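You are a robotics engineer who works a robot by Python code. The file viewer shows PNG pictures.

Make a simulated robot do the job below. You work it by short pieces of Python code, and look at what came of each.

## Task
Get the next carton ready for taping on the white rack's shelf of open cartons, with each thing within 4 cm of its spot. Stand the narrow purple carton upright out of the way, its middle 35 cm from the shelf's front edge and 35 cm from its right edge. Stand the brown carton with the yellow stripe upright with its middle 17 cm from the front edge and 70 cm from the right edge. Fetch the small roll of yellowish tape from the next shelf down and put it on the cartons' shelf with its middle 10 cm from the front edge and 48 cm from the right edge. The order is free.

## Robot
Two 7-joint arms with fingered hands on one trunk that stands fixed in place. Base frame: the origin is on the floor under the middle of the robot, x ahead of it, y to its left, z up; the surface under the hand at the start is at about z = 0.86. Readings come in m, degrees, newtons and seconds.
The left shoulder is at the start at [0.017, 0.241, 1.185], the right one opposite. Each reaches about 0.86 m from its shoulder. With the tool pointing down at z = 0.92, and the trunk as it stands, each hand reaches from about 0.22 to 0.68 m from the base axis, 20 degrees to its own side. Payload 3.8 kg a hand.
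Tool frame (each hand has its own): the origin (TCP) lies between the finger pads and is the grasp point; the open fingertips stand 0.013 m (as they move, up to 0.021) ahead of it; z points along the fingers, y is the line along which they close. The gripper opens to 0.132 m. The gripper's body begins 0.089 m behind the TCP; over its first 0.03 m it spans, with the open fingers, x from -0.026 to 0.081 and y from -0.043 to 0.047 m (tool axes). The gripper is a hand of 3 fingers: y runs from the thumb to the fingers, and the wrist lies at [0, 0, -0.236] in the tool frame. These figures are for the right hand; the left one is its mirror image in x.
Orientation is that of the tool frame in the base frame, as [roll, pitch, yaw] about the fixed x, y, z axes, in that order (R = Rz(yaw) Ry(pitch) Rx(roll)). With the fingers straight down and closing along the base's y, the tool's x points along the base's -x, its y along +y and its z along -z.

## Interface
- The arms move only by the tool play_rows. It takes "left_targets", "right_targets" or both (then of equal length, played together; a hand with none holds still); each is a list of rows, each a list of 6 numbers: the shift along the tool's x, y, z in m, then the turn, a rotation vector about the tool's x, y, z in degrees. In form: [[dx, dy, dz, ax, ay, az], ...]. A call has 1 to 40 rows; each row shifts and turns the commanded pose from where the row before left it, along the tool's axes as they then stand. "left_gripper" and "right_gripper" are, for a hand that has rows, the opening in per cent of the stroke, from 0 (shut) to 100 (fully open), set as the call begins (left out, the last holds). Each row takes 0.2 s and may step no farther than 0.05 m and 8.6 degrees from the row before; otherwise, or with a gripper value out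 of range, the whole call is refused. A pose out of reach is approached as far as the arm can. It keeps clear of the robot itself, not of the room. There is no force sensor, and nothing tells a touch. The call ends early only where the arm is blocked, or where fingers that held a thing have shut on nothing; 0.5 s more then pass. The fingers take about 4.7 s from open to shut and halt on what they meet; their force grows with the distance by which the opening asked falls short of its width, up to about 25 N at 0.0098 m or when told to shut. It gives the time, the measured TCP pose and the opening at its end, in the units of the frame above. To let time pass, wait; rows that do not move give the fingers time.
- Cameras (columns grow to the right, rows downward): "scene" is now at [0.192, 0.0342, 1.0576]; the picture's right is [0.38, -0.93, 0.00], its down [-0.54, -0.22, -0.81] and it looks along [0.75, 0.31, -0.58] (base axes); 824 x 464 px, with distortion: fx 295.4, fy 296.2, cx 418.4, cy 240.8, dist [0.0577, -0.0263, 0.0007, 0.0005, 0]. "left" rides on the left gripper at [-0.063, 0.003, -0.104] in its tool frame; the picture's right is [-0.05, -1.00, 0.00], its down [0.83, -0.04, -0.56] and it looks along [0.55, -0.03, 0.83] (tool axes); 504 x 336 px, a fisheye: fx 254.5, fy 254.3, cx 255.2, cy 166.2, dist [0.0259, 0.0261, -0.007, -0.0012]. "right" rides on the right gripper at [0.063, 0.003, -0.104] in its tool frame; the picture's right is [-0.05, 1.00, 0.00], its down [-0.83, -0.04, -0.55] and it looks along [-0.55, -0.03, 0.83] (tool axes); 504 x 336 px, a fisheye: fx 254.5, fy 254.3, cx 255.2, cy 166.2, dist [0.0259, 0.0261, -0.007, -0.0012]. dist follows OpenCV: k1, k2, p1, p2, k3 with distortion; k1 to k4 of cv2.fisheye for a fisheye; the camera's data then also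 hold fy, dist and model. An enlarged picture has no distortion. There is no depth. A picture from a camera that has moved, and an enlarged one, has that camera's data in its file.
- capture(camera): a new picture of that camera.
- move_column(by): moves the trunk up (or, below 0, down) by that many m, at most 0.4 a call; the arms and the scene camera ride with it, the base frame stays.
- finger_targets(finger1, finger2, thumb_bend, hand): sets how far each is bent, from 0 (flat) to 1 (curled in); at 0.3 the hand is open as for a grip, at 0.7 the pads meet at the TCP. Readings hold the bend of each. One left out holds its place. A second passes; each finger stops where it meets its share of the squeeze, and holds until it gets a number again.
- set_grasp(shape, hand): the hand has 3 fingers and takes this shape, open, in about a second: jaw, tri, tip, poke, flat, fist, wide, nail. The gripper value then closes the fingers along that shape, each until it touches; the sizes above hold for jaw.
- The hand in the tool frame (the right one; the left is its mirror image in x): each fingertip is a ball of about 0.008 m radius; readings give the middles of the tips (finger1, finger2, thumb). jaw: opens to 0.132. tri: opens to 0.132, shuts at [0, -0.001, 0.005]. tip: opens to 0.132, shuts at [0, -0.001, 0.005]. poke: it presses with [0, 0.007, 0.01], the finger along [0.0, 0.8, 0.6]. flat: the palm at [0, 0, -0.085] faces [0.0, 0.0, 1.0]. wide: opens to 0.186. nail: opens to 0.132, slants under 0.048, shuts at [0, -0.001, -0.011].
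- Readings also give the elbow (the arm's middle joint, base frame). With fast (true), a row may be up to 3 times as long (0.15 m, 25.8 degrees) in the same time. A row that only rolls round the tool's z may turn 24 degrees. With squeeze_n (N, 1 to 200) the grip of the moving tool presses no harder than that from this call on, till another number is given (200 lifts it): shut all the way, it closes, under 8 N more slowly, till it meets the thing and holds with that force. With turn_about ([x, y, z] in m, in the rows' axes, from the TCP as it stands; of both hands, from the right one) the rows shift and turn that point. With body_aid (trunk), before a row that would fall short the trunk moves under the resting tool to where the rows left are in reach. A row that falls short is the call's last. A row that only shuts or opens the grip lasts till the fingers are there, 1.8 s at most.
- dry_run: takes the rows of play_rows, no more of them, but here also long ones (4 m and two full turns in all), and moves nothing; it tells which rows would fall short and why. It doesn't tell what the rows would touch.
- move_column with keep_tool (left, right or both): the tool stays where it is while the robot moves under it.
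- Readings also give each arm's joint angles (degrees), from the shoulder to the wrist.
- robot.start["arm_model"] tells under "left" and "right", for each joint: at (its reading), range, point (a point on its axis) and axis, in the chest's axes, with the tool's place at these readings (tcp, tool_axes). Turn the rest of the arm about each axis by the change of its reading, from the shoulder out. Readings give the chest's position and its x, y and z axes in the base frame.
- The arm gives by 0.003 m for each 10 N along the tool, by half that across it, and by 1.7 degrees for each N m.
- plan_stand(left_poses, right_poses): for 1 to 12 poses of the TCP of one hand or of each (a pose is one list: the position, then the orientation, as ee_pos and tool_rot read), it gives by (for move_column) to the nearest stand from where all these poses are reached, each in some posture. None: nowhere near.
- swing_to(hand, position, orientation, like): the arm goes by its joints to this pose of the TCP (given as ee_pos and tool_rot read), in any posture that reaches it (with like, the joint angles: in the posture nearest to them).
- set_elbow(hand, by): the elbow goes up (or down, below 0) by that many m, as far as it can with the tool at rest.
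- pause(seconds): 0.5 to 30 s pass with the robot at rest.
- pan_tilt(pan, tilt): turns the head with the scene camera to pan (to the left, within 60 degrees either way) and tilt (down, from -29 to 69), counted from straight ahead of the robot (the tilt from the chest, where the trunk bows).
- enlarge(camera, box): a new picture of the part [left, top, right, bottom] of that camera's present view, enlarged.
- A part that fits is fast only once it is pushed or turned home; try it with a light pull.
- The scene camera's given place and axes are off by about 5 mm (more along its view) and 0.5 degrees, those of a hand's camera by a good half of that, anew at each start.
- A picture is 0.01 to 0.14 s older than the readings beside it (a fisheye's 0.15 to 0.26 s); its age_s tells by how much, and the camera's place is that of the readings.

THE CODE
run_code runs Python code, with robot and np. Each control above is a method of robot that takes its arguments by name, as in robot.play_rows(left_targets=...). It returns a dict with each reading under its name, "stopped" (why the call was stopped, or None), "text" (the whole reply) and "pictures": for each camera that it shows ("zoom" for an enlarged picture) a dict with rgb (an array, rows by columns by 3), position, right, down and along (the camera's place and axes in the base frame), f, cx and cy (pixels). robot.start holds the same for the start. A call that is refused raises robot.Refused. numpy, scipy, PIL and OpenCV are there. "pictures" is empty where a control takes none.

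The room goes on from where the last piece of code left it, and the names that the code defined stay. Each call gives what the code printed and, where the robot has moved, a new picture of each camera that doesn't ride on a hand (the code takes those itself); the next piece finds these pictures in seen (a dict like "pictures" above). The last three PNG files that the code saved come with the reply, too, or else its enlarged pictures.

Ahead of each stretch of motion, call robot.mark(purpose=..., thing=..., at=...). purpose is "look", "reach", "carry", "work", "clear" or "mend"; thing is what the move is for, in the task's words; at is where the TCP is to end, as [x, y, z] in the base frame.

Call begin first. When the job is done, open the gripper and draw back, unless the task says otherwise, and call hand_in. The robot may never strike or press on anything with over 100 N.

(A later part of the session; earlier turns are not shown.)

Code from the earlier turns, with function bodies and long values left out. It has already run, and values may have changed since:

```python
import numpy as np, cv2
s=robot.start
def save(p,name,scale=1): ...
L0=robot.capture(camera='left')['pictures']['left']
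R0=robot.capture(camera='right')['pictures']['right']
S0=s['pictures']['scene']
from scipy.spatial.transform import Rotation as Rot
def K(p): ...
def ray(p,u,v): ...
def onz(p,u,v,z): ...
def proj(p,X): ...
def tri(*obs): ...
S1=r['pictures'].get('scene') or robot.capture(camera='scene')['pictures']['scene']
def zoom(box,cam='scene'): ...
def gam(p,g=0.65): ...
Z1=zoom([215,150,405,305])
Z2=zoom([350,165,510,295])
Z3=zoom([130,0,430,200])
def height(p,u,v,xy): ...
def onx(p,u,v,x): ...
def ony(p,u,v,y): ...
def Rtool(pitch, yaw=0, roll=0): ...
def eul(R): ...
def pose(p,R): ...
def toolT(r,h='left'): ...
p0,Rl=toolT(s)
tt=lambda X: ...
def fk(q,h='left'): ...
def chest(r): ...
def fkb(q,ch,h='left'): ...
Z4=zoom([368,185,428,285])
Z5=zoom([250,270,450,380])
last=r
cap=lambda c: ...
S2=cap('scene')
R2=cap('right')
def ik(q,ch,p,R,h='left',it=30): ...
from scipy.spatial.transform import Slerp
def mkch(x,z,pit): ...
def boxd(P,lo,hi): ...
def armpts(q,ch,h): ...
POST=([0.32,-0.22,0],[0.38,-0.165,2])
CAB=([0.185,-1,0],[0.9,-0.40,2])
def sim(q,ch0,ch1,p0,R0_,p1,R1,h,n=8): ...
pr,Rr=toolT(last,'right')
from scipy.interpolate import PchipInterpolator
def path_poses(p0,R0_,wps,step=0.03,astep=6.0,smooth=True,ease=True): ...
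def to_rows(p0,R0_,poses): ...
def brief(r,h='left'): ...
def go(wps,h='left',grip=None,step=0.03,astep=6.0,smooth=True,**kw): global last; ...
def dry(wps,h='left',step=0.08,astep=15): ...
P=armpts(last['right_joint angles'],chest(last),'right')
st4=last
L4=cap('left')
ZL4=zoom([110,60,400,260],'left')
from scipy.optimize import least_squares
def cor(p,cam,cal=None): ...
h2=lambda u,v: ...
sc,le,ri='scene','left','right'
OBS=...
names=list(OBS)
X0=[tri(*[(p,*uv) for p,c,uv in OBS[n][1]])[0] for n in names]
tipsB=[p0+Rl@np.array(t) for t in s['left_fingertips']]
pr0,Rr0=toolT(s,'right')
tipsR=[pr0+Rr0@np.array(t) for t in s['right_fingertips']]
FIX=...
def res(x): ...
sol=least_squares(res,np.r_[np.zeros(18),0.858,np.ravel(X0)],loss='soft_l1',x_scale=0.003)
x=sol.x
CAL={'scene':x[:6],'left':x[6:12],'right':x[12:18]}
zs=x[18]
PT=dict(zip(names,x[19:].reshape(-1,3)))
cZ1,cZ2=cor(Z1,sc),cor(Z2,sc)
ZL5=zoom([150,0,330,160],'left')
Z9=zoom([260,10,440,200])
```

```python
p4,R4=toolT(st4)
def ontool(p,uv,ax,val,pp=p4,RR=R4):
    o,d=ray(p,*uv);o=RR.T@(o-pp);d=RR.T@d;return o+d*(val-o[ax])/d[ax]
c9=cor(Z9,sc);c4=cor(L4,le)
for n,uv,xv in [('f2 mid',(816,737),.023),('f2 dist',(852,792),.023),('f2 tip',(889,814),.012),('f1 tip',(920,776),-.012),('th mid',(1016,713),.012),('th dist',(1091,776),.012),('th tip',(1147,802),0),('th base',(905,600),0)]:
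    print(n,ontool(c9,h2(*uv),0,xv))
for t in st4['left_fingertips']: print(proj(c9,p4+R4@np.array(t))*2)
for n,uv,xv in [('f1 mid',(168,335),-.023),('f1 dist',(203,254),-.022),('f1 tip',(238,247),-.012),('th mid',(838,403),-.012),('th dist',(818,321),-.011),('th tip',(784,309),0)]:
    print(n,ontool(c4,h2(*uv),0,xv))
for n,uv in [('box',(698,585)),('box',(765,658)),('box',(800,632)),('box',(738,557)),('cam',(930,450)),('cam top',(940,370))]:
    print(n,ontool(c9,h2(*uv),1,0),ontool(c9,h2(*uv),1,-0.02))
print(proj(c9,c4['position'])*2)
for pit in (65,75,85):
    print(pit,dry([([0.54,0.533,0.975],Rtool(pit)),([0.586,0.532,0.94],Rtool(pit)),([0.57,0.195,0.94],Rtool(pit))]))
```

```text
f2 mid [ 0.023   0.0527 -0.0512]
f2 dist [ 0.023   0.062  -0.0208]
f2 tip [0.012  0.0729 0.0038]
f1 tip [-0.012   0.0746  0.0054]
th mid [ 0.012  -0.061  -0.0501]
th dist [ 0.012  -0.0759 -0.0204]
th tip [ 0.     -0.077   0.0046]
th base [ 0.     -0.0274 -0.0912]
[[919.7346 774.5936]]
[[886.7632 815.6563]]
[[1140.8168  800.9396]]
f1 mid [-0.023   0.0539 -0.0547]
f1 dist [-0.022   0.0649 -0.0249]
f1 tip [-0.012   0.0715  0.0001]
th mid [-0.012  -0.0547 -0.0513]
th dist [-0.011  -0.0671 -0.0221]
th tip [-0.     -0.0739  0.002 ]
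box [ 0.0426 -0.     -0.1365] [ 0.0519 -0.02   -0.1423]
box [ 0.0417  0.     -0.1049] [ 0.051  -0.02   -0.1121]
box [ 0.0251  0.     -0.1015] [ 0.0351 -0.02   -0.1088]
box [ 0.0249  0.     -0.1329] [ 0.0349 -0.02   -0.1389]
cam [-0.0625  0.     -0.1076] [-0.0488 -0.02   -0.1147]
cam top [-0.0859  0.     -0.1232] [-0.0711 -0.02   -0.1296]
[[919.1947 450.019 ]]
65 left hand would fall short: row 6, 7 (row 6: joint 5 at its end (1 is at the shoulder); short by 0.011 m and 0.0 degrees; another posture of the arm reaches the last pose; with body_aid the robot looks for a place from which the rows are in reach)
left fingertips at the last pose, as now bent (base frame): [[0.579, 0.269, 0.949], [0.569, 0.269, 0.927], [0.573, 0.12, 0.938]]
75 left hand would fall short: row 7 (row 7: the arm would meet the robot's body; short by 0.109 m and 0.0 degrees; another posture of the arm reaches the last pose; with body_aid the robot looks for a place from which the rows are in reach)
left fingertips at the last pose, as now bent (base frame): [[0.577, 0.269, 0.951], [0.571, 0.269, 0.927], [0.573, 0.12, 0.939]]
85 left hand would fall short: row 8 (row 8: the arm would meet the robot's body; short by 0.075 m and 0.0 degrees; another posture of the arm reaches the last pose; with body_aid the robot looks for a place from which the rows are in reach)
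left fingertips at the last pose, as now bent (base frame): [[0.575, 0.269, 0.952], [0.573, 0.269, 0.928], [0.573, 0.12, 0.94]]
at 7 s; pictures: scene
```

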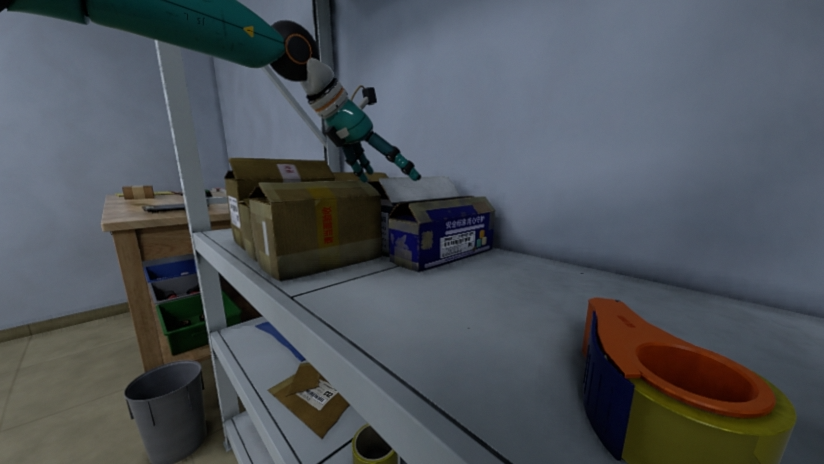

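```python
ZR4=zoom([270,130,370,230],'right');save(gam(ZR4),'zr4.png',2)
Z10=zoom([560,280,680,380]);save(gam(Z10),'z10.png',2)
cS0,cR0,cR2=cor(S0,sc),cor(R0,ri),cor(R2,ri)
print('beam front',onz(cS0,*h2(400,533),zs),onz(cS0,*h2(1000,745),zs),onz(cR0,*h2(560,50),zs),onz(cR0,*h2(560,74),zs))
print('right edge',onz(cS0,*h2(1350,395),zs),onz(cS0,*h2(1570,750),zs),onz(cR0,*h2(360,440),zs),onz(cR0,*h2(300,230),zs))
print('rear post',onx(cS0,*h2(1318,345),0.825),onx(cS0,*h2(1368,355),0.825))
for pit in (68,72,76):
  for yaw in (-8,-14,-20):
    c=np.array([0.693,0.185,0.944])-0.136*np.array([np.cos(np.radians(yaw)),np.sin(np.radians(yaw)),0])
    print(pit,yaw,c,dry([([0.54,0.533,0.975],Rtool(pit)),([0.586,0.532,0.944],Rtool(pit)),(c,Rtool(pit,yaw))],step=0.04,astep=8).split('\n')[0])
```

```text
beam front [0.3289 0.3258 0.8615] [0.3276 0.0229 0.8615] [0.3273 0.0783 0.8615] [0.3468 0.0779 0.8615]
right edge [ 0.699  -0.1641  0.8615] [ 0.4038 -0.1647  0.8615] [ 0.7438 -0.1659  0.8615] [ 0.4676 -0.1646  0.8615]
rear post [ 0.825  -0.1724  0.8528] [ 0.825  -0.2101  0.8495]
68 -8 [0.5583 0.2039 0.944 ] left hand would fall short: row 13 (row 13: joint 5 at its end (1 is at the shoulder); short by 0.058 m and 0.0 degrees; another posture of the arm reaches the last pose; with body_aid the robot looks for a place from which the rows are in reach)
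68 -14 [0.561  0.2179 0.944 ] every row is in reach
68 -20 [0.5652 0.2315 0.944 ] every row is in reach
72 -8 [0.5583 0.2039 0.944 ] left hand would fall short: row 13 (row 13: the arm would meet the robot's body; short by 0.047 m and 0.0 degrees; another posture of the arm reaches the last pose; with body_aid the robot looks for a place from which the rows are in reach)
72 -14 [0.561  0.2179 0.944 ] every row is in reach
72 -20 [0.5652 0.2315 0.944 ] every row is in reach
76 -8 [0.5583 0.2039 0.944 ] left hand would fall short: row 14 (row 14: the arm would meet the robot's body; short by 0.027 m and 0.0 degrees; another posture of the arm reaches the last pose; with body_aid the robot looks for a place from which the rows are in reach)
76 -14 [0.561  0.2179 0.944 ] every row is in reach
76 -20 [0.5652 0.2315 0.944 ] every row is in reach
at 7 s; pictures: scene, zr4.png, z10.png
```

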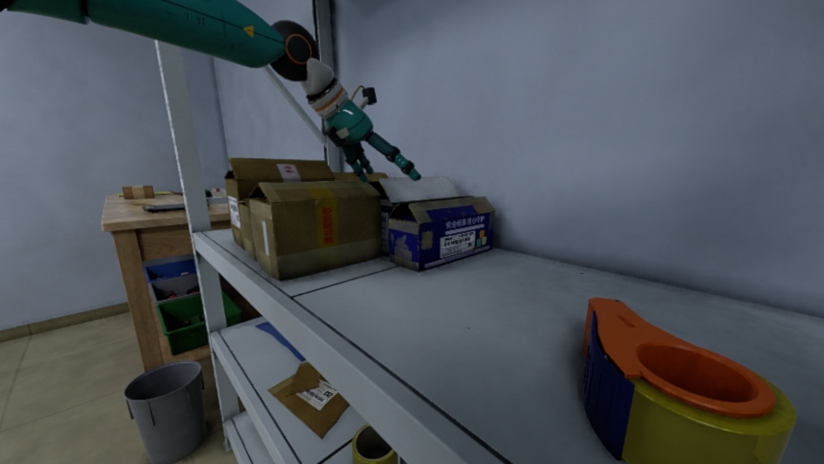

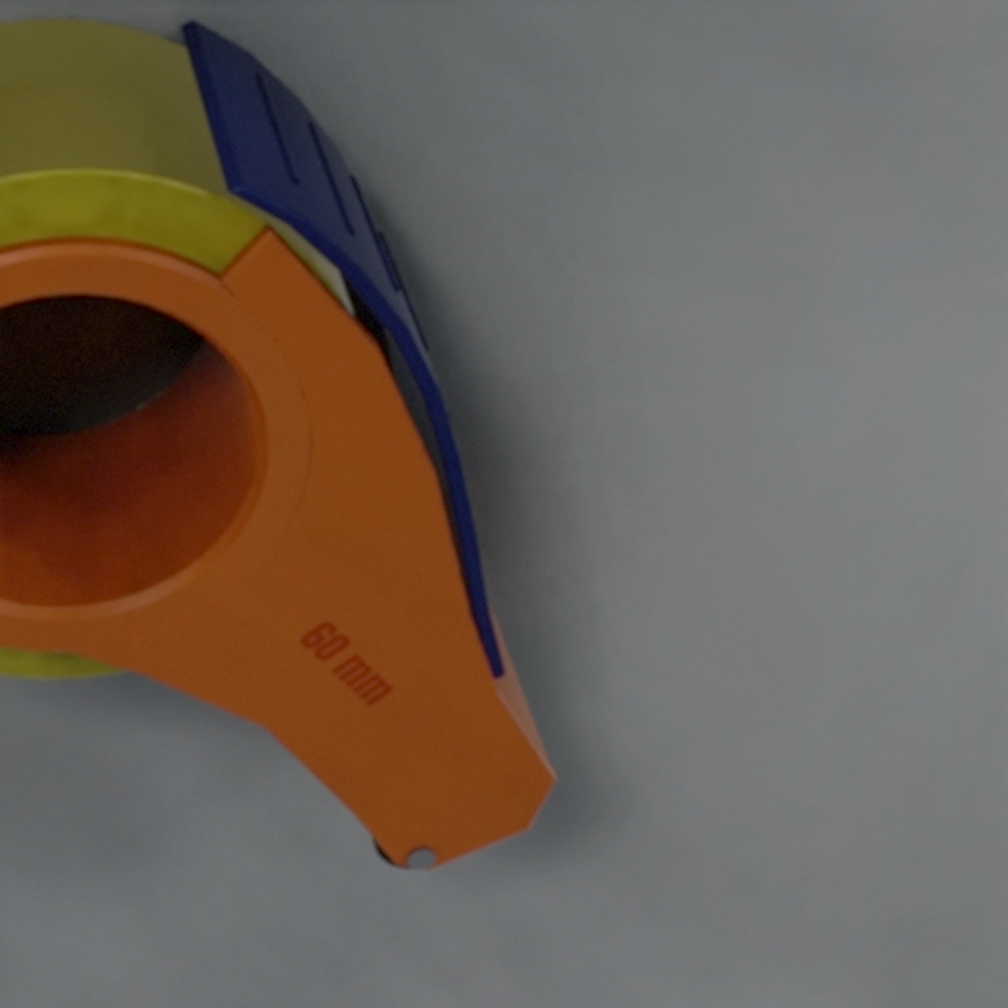

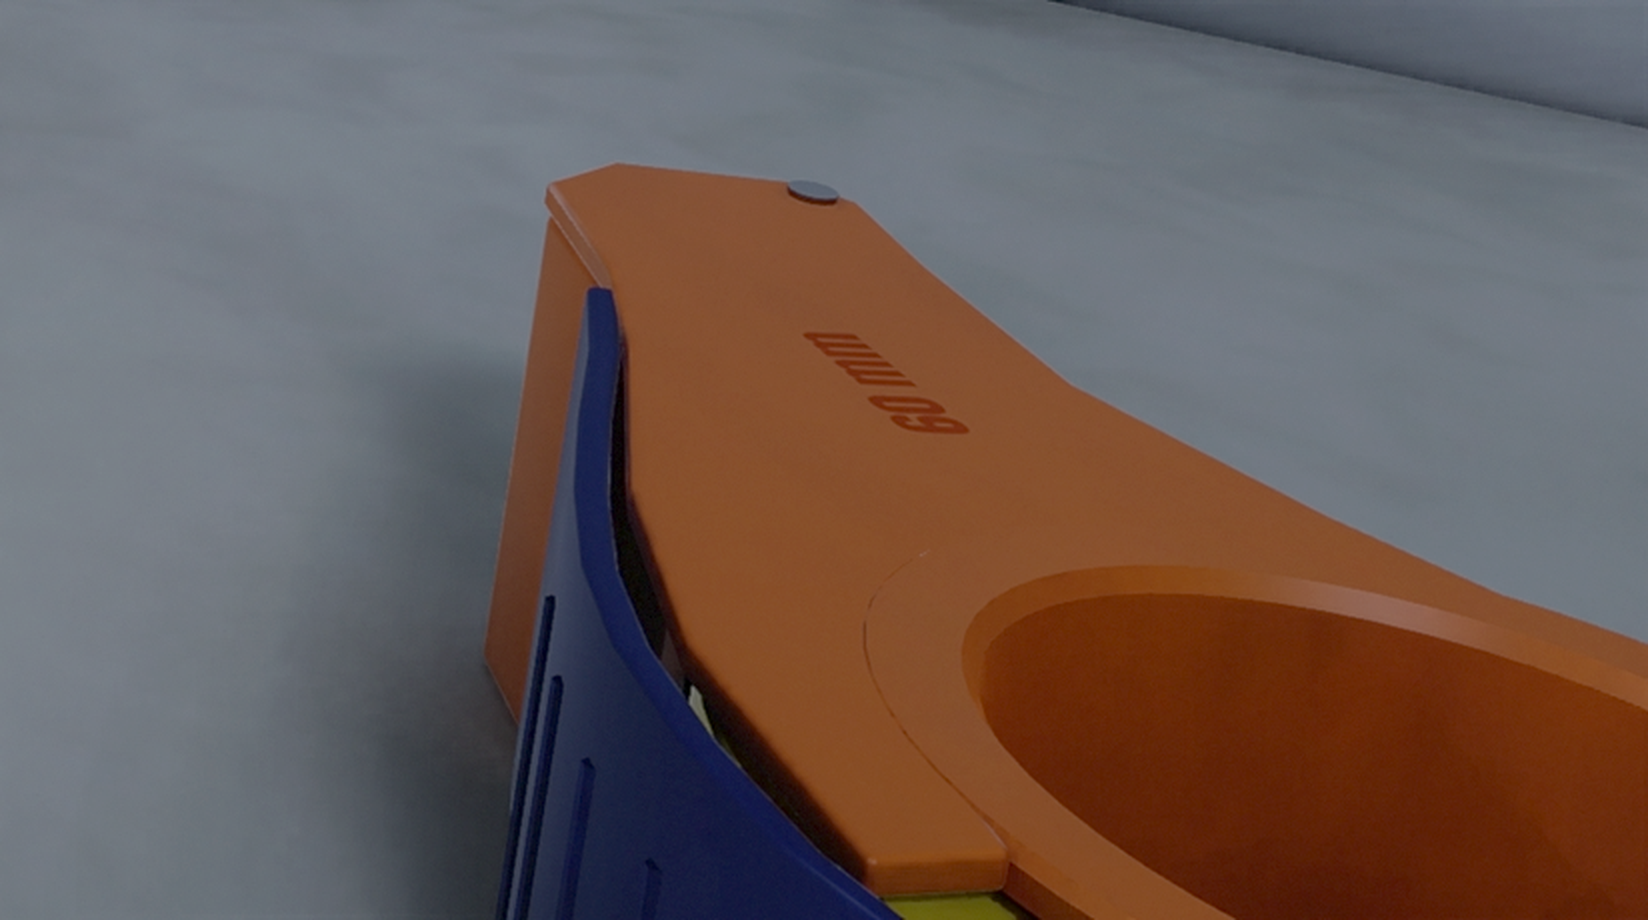

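```python
a,b=cor(ZR4,ri),cor(Z10,sc)
NOSE=[tri((a,*h2(*u)),(b,*h2(*v))) for u,v in [((556,779),(547,186)),((529,828),(616,163)),((421,858),(812,190))]];print(NOSE)
robot.mark(purpose='reach',thing='narrow purple carton',at=[0.583,0.532,0.943])
go([([0.548,0.533,0.965],Rtool(72,-1)),([0.566,0.532,0.947],Rtool(74,-1)),([0.583,0.532,0.943],Rtool(74,-1))],grip=91,step=0.018,astep=5)
st5=last
L5=cap('left');ZL6=zoom([100,70,230,210],'left');Z11=zoom([350,190,450,275])
save(gam(L5),'l5.png',2);save(gam(ZL6,0.5),'zl6.png',2);save(gam(Z11,0.55),'z11.png',2)
```

```text
[(array([0.5423, 0.1591, 0.9232]), [0.0001, 0.0001]), (array([0.5539, 0.1548, 0.9242]), [0.0003, 0.0003]), (array([0.56  , 0.1345, 0.9252]), [0.0001, 0.0001])]
{'t': 9.2, 'stopped': None, 'left_ee_pos': [0.5822, 0.5324, 0.9433], 'left_tool_rot': [179.8, 74.2, 178.8], 'left_opening': 0.1191, 'left_bend': [0.34, 0.34, 0.34], 'left_joint angles': [9.7, 75.0, -8.8, 93.2, -158.7, 8.7, -36.0], 'left_elbow': [0.0644, 0.5508, 1.07], 'chest position': [0.0006, -0.0002, 1.166]}
["left joints allow a turn about the tool's z of: [140.0, -340.0]"]
at 9 s; pictures: scene, l5.png, zl6.png, z11.png
```

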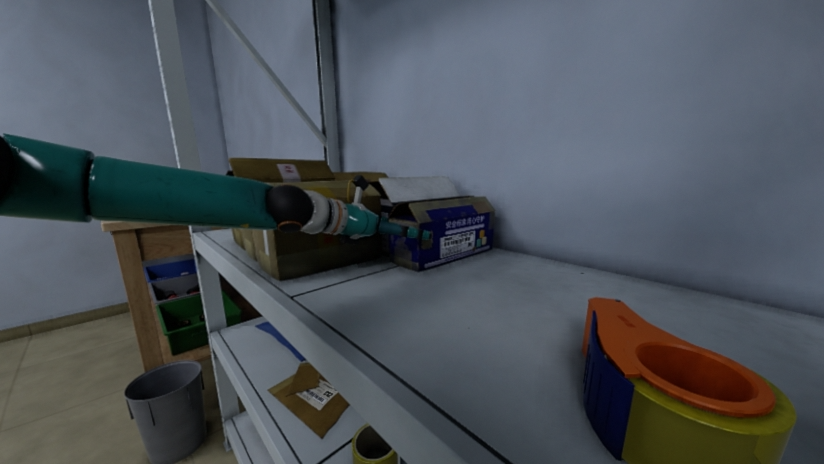

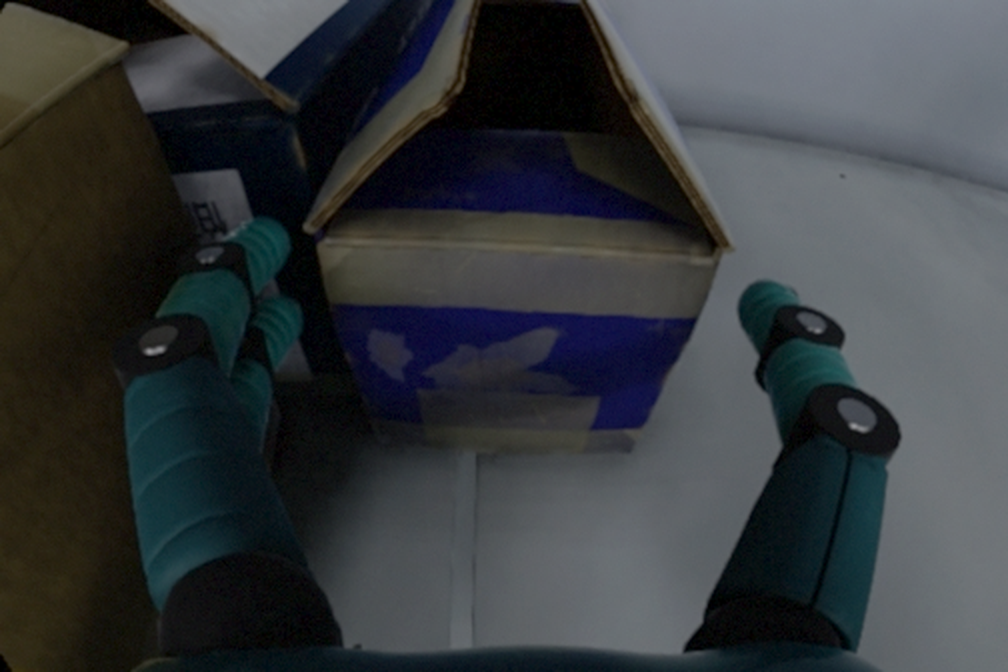

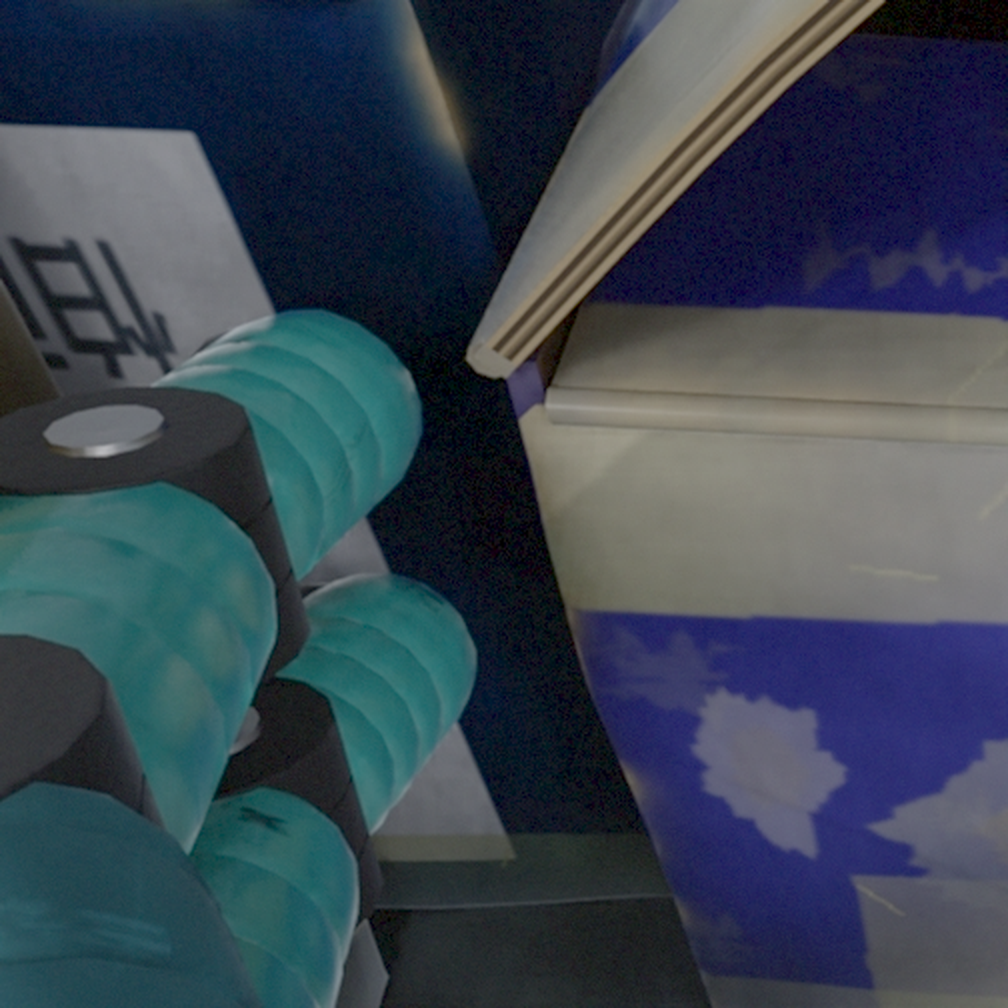

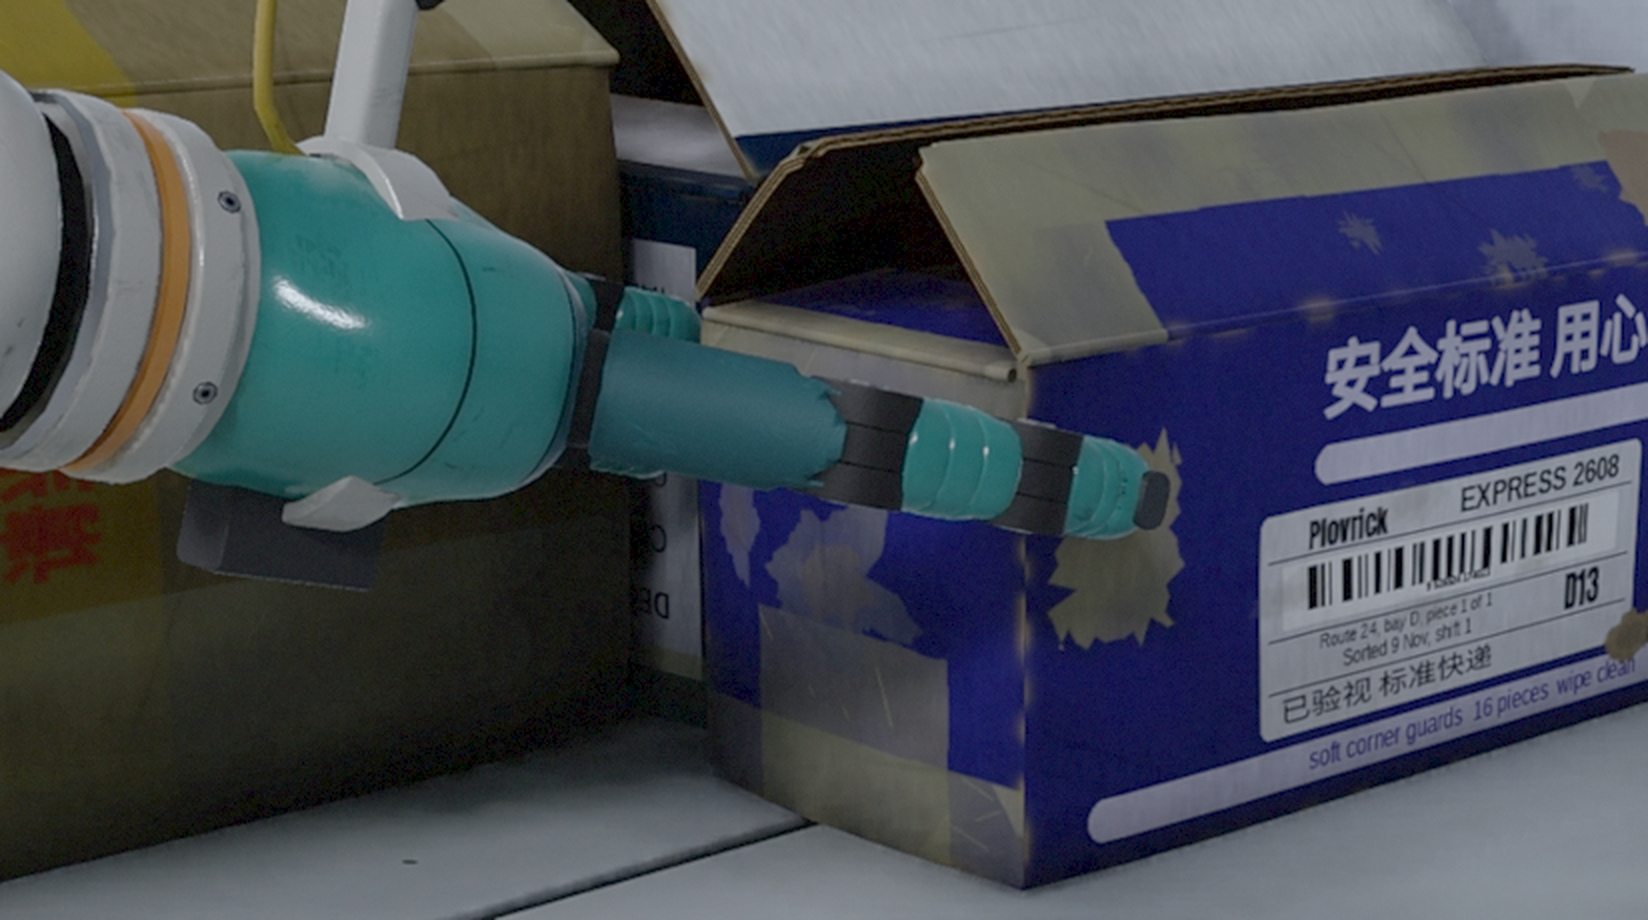

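```python
a,b,c,d=cor(ZL4,le),cor(ZL6,le),cor(Z11,sc),cor(L5,le)
print('label',tri((a,*h2(265,357)),(b,*h2(194,131))),tri((a,*h2(265,357)),(b,*h2(194,131)),(c,*h2(696,249))))
print('pFL body top',tri((a,*h2(357,443)),(b,*h2(520,418))),tri((a,*h2(357,443)),(b,*h2(520,418)),(c,*h2(702,315))))
print('pFRt',tri((a,*h2(682,458)),(d,*h2(733,248))))
print('bottoms',onz(d,*h2(380,446),zs),onz(d,*h2(631,451),zs),onz(b,*h2(520,903),zs))
p5,R5=toolT(last)
for t in last['left_fingertips']: print(t,p5+R5@np.array(t))
print('thumb tip seen',tri((d,*h2(766,308)),(c,*h2(1118,490))),'f1 tip seen',tri((b,*h2(322,405)),(c,*h2(670,327))))
```

```text
label (array([0.6105, 0.6096, 0.9642]), [0.0003, 0.0003]) (array([0.6086, 0.6082, 0.9675]), [0.0006, 0.0019, 0.0014])
pFL body top (array([0.5879, 0.5813, 0.9547]), [0.0001, 0.0001]) (array([0.5862, 0.5799, 0.959 ]), [0.0007, 0.0022, 0.0019])
pFRt (array([0.5857, 0.4802, 0.9605]), [0.001, 0.001])
bottoms [0.5828 0.5789 0.8615] [0.5822 0.4829 0.8615] [0.6045 0.6089 0.8615]
[-0.0118, 0.0687, 0.0045] [0.5909 0.6009 0.9535]
[0.0118, 0.0678, 0.005] [0.585  0.6002 0.9306]
[-0.0004, -0.0688, 0.004] [0.5849 0.4635 0.9425]
thumb tip seen (array([0.5857, 0.4604, 0.9418]), [0.0018, 0.0018]) f1 tip seen (array([0.5906, 0.5961, 0.9547]), [0.0014, 0.0014])
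at 9 s; pictures: none, as the robot has not moved
```

```python
for pit in (74,77,80):
  for yaw in (-12,-16):
    c=np.array([0.693,0.185,0.94])-0.131*np.array([np.cos(np.radians(yaw)),np.sin(np.radians(yaw)),0])
    print(pit,yaw,c,dry([([0.591,0.5315,0.94],Rtool(pit,-1)),([0.589,0.47,0.942],Rtool(pit,-3)),([0.58,0.32,0.942],Rtool(pit,yaw*0.7)),(c,Rtool(pit,yaw))],step=0.02,astep=5).split('\n')[0])
```

```text
74 -12 [0.5649 0.2122 0.94  ] every row is in reach
74 -16 [0.5671 0.2211 0.94  ] every row is in reach
77 -12 [0.5649 0.2122 0.94  ] every row is in reach
77 -16 [0.5671 0.2211 0.94  ] every row is in reach
80 -12 [0.5649 0.2122 0.94  ] every row is in reach
80 -16 [0.5671 0.2211 0.94  ] every row is in reach
at 9 s; pictures: scene
```

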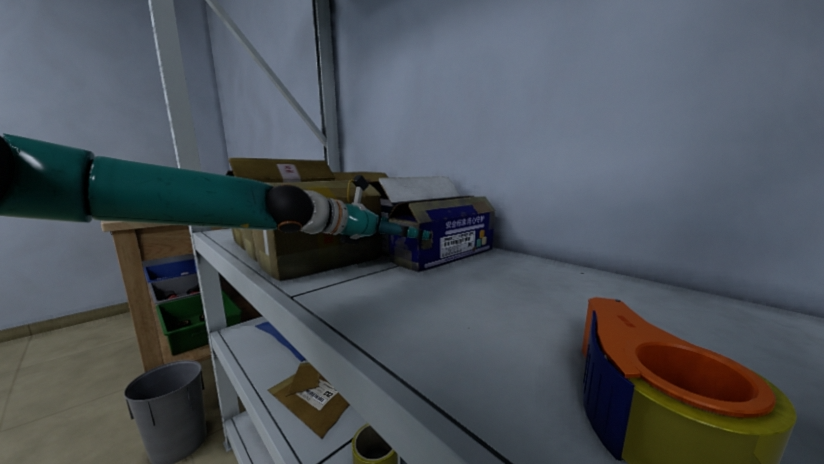

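```python
robot.mark(purpose='reach',thing='narrow purple carton',at=[0.5915,0.531,0.94])
go([([0.5915,0.531,0.94],Rtool(77,-1))],step=0.006)
def grip(v,n=1,h='left',**kw):
    global last
    last=robot.play_rows(**{h+'_targets':[[0]*6]*n,h+'_gripper':v},**kw);brief(last,h);return last
grip(0,squeeze_n=18)
p6,R6=toolT(last);st6=last
for t in last['left_fingertips']: print(t,p6+R6@np.array(t))
L6=cap('left');ZL7=zoom([100,70,230,210],'left');Z12=zoom([350,190,500,280])
save(gam(L6),'l6.png',2);save(gam(ZL7,0.5),'zl7.png',1.5);save(gam(Z12,0.55),'z12.png',2)
```

```text
{'t': 10.0, 'stopped': None, 'left_ee_pos': [0.5916, 0.5309, 0.9399], 'left_tool_rot': [179.4, 76.8, 178.3], 'left_opening': 0.1191, 'left_bend': [0.34, 0.34, 0.34], 'left_joint angles': [11.4, 69.6, -6.9, 90.7, -153.7, 7.8, -46.5], 'left_elbow': [0.0671, 0.5396, 1.0461], 'chest position': [0.0003, -0.0002, 1.1662]}
["left joints allow a turn about the tool's z of: [130.0, -350.0]"]
{'t': 11.9, 'stopped': None, 'left_ee_pos': [0.5915, 0.5307, 0.9399], 'left_tool_rot': [179.5, 76.6, 178.3], 'left_opening': 0.0942, 'left_bend': [0.42, 0.42, 0.41], 'left_joint angles': [11.3, 69.7, -7.0, 90.8, -153.7, 7.7, -46.4], 'left_elbow': [0.0673, 0.5419, 1.0445], 'chest position': [0.0005, -0.0002, 1.1661]}
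["left joints allow a turn about the tool's z of: [130.0, -350.0]"]
[-0.0118, 0.0553, 0.0051] [0.6004 0.5858 0.9503]
[0.012, 0.0558, 0.0047] [0.5945 0.5865 0.9273]
[-0.0002, -0.0567, 0.0046] [0.5948 0.4739 0.9389]
at 12 s; pictures: scene, l6.png, zl7.png, z12.png
```

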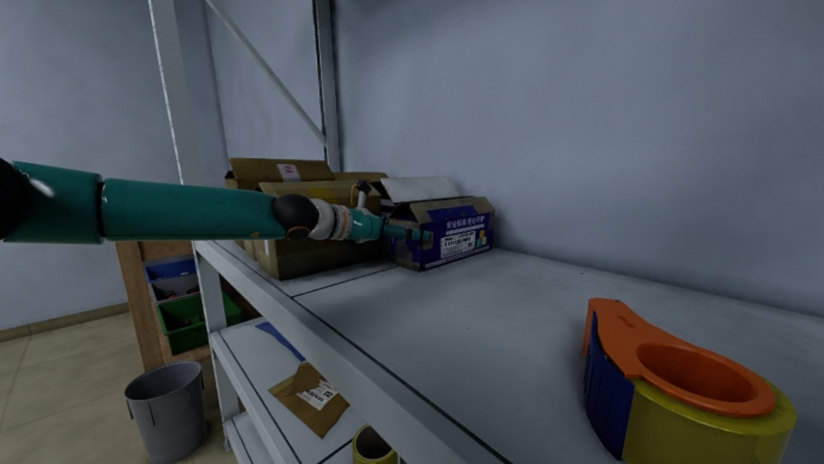

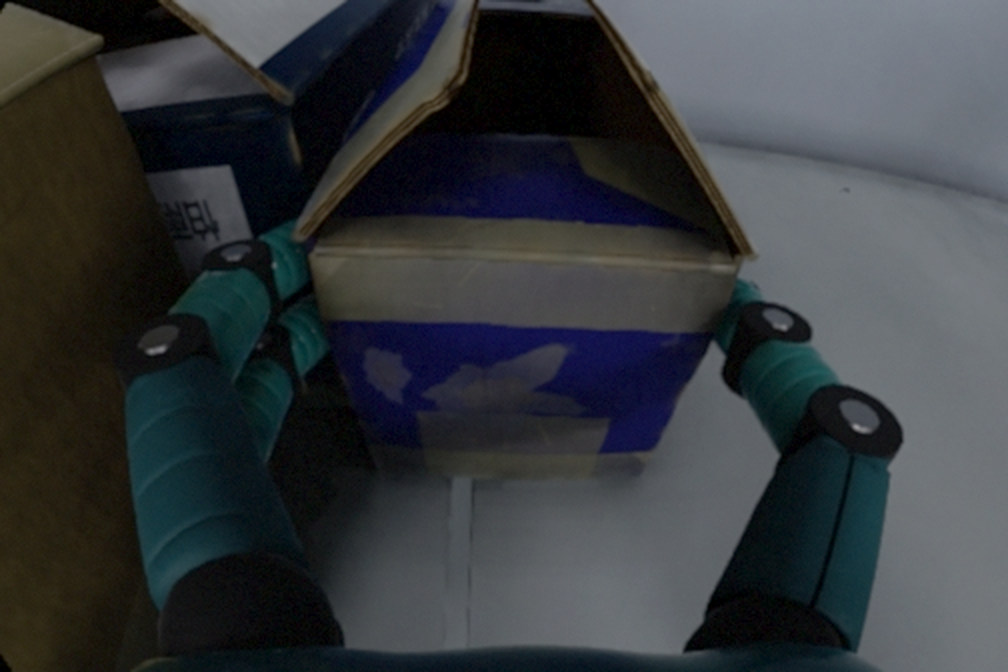

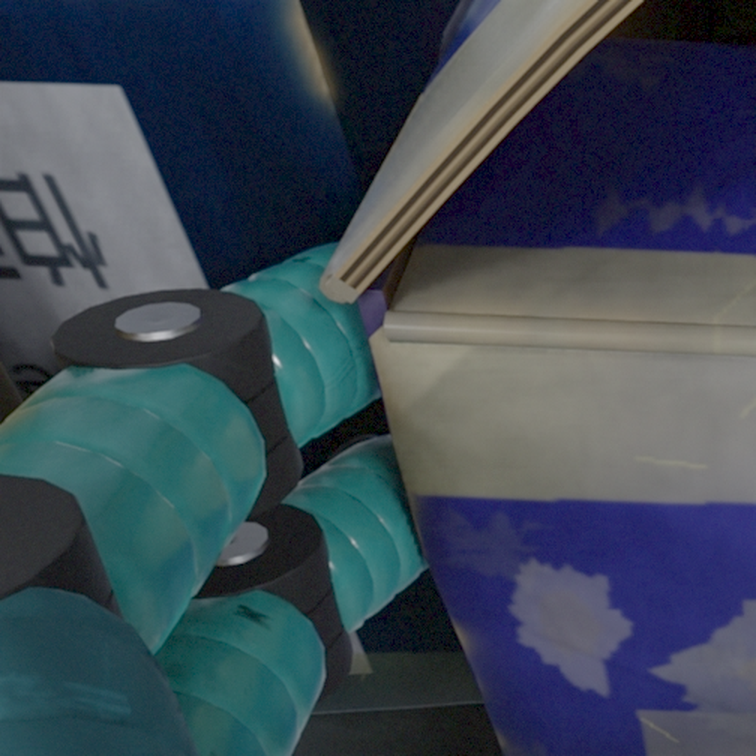

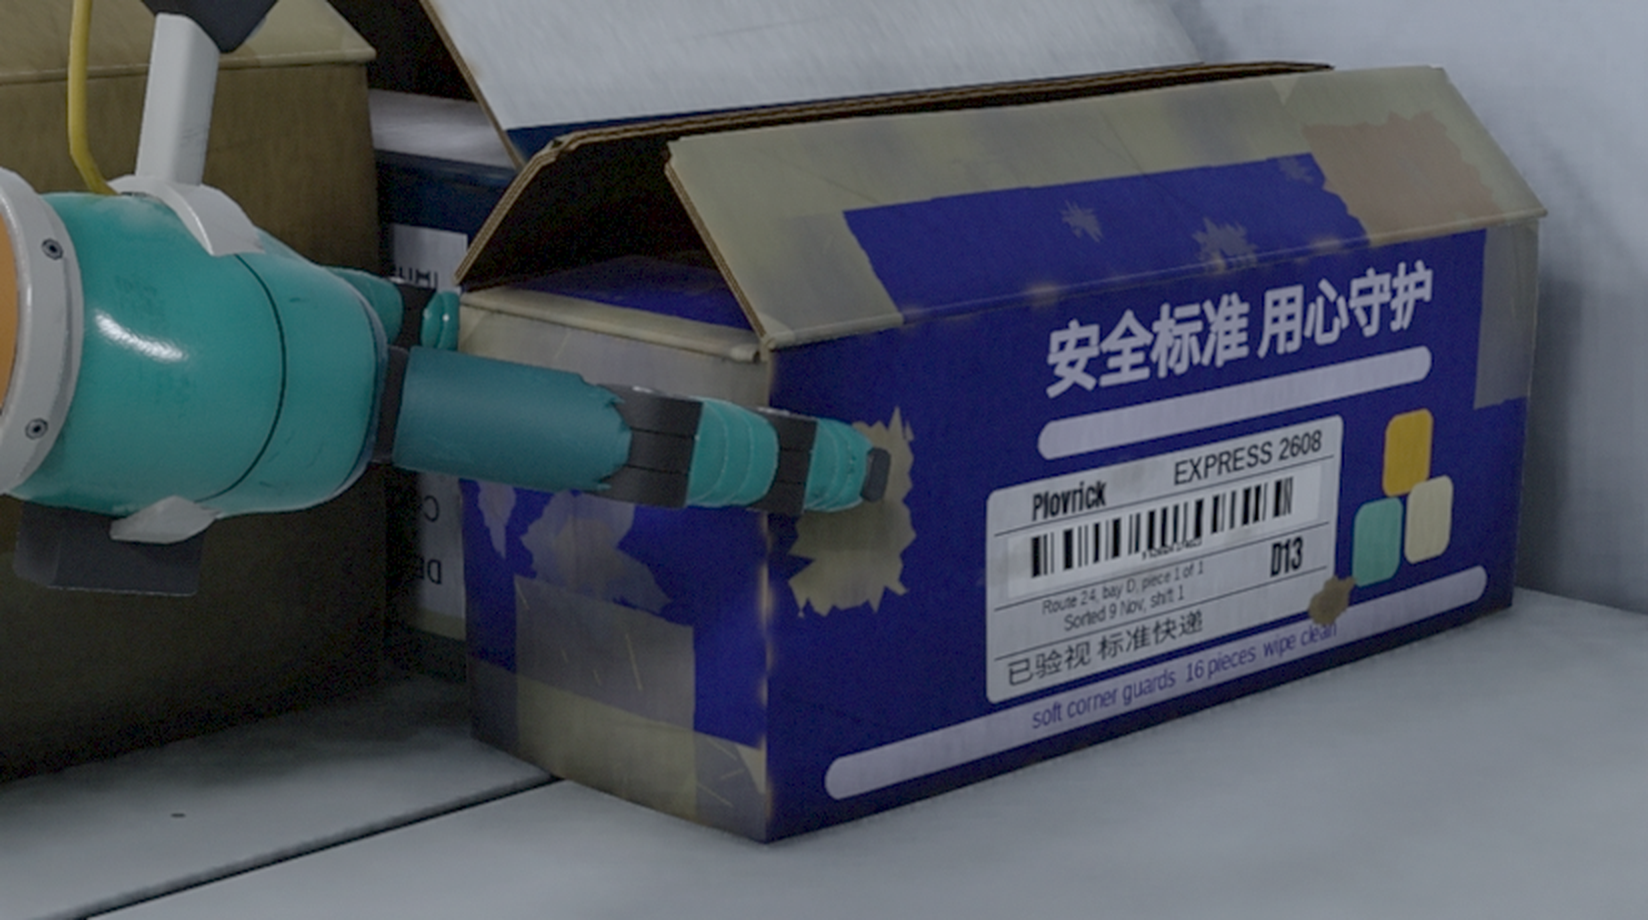

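```python
robot.mark(purpose='carry',thing='narrow purple carton',at=[0.567,0.221,0.94])
go([([0.588,0.47,0.942],Rtool(76.7,-3)),([0.582,0.30,0.942],Rtool(76.7,-12))],step=0.016)
st7=last
L7=cap('left');Z13=zoom([400,170,680,380])
save(gam(L7),'l7.png',2);save(gam(Z13,0.55),'z13.png',2)
ZR7=zoom([270,130,470,300],'right');save(gam(ZR7),'zr7.png',2)
```

```text
{'t': 15.7, 'stopped': None, 'left_ee_pos': [0.5811, 0.2999, 0.941], 'left_tool_rot': [179.8, 76.8, 168.0], 'left_opening': 0.0937, 'left_bend': [0.42, 0.42, 0.41], 'left_joint angles': [16.2, 37.6, -1.1, 114.5, -155.3, 36.2, -74.9], 'left_elbow': [0.085, 0.4327, 0.9074], 'chest position': [0.001, -0.0002, 1.1656]}
["left joints allow a turn about the tool's z of: [110.0, -170.0]"]
at 16 s; pictures: scene, l7.png, z13.png, zr7.png
```

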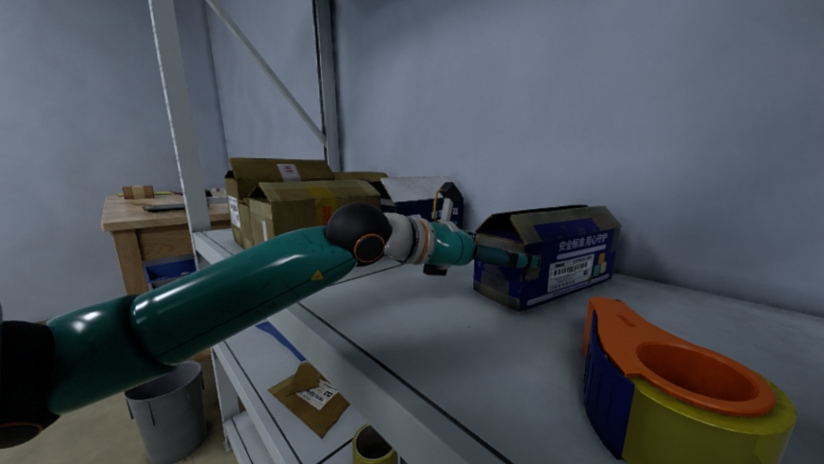

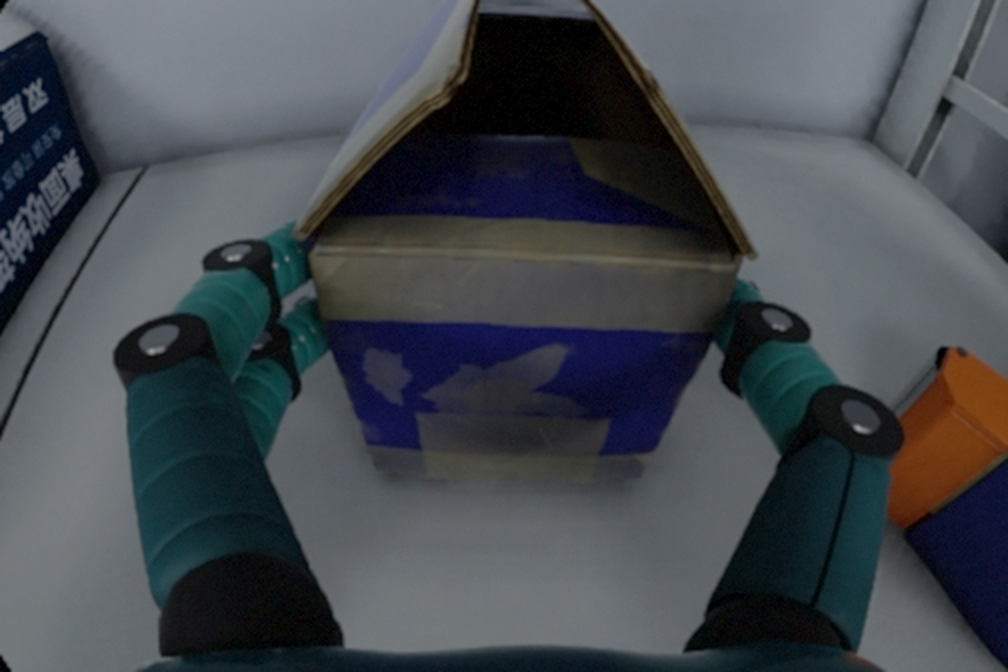

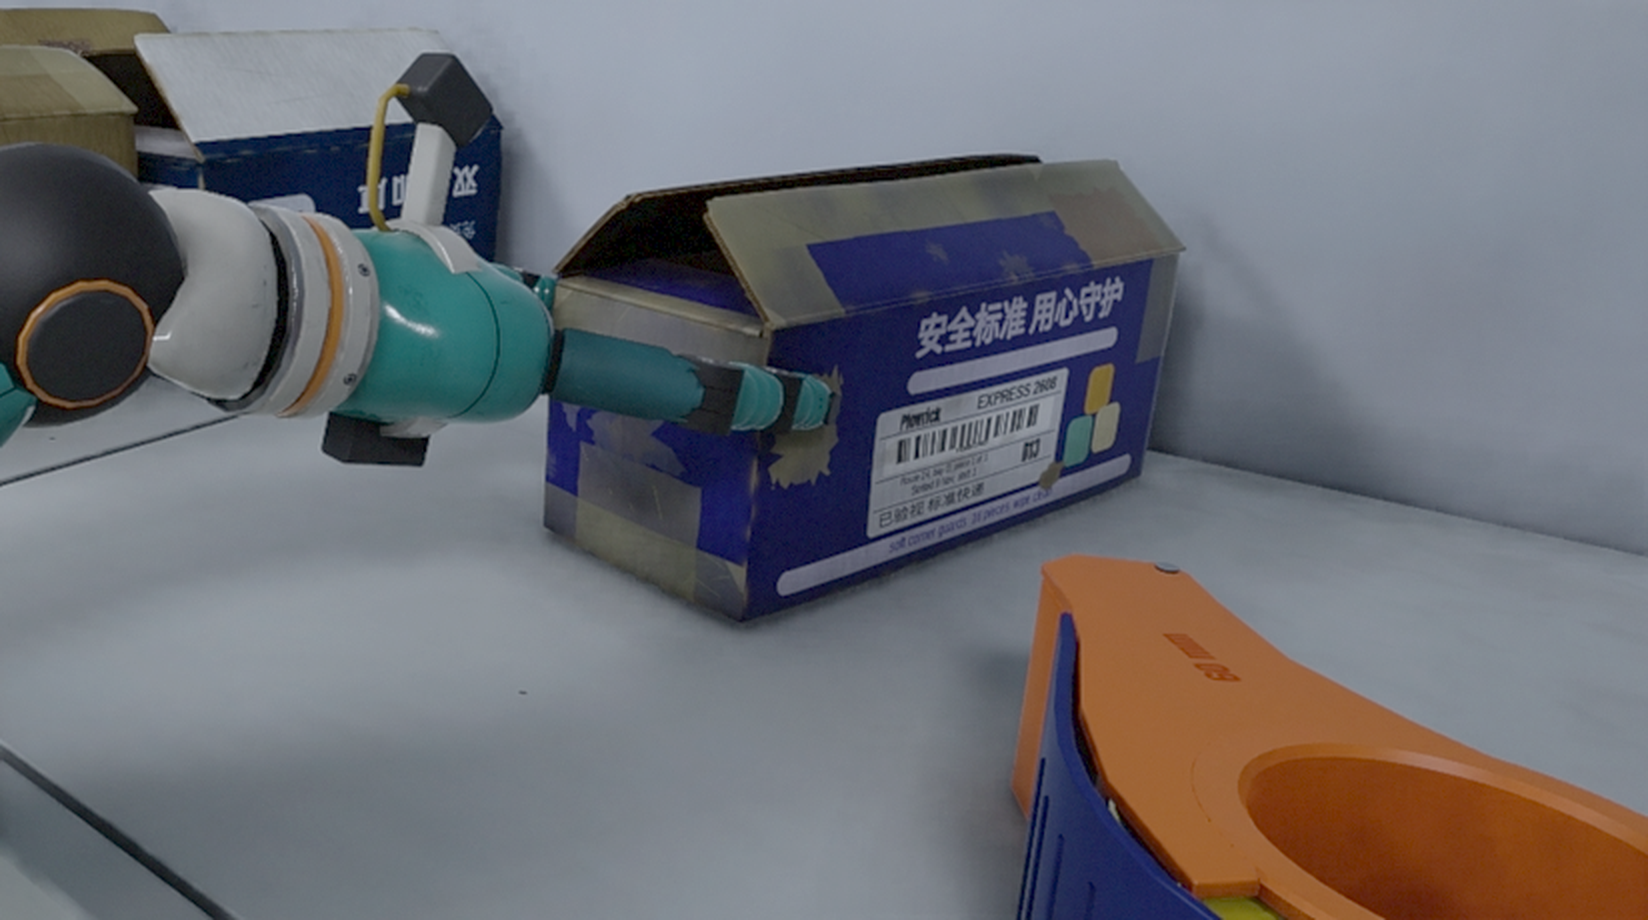

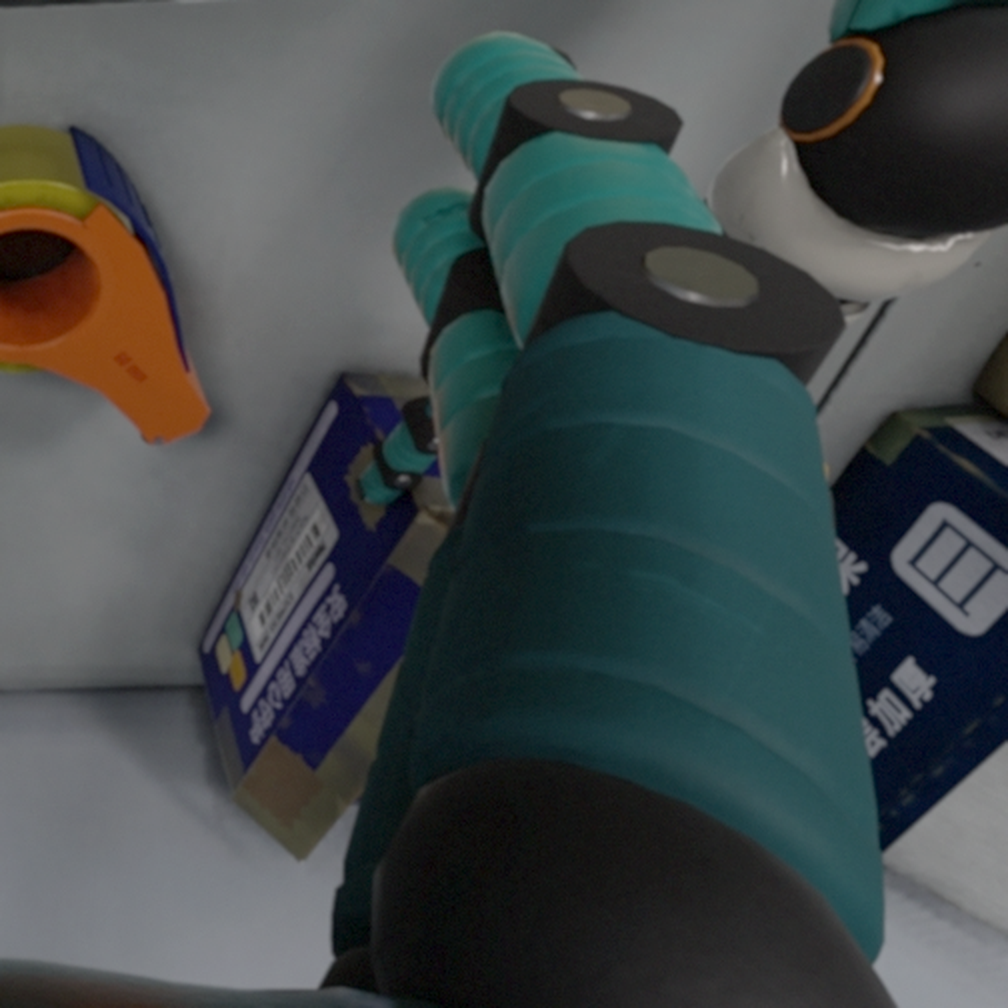

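```python
a,b=cor(Z13,sc),cor(ZR7,ri)
FR,BR,FL=onz(a,*h2(742,624),zs),onz(a,*h2(1139,477),zs),onz(a,*h2(545,528),zs)
print(FR,BR,FL,(BR+FL)/2,onz(b,*h2(343,373),zs),onz(b,*h2(198,642),zs))
robot.mark(purpose='carry',thing='narrow purple carton',at=[0.567,0.223,0.9395])
go([([0.567,0.223,0.9395],Rtool(76.7,-16))],step=0.016)
st8=last
Z14=zoom([440,170,720,380]);ZR8=zoom([250,130,420,300],'right');L8=cap('left')
save(gam(L8),'l8.png',2);save(gam(Z14,0.55),'z14.png',2);save(gam(ZR8),'zr8.png',2)
```

```text
[0.57   0.253  0.8615] [0.8302 0.1974 0.8615] [0.59   0.3481 0.8615] [0.7101 0.2727 0.8615] [0.5741 0.2552 0.8615] [0.8304 0.1993 0.8615]
{'t': 17.8, 'stopped': None, 'left_ee_pos': [0.5685, 0.2249, 0.9416], 'left_tool_rot': [179.9, 77.0, 163.8], 'left_opening': 0.0937, 'left_bend': [0.42, 0.42, 0.41], 'left_joint angles': [17.3, 28.2, -4.6, 119.0, -159.6, 41.2, -79.5], 'left_elbow': [0.0892, 0.3834, 0.8813], 'chest position': [0.0003, -0.0003, 1.1663]}
["left joints allow a turn about the tool's z of: [100.0, -100.0]"]
at 18 s; pictures: scene, l8.png, z14.png, zr8.png
```

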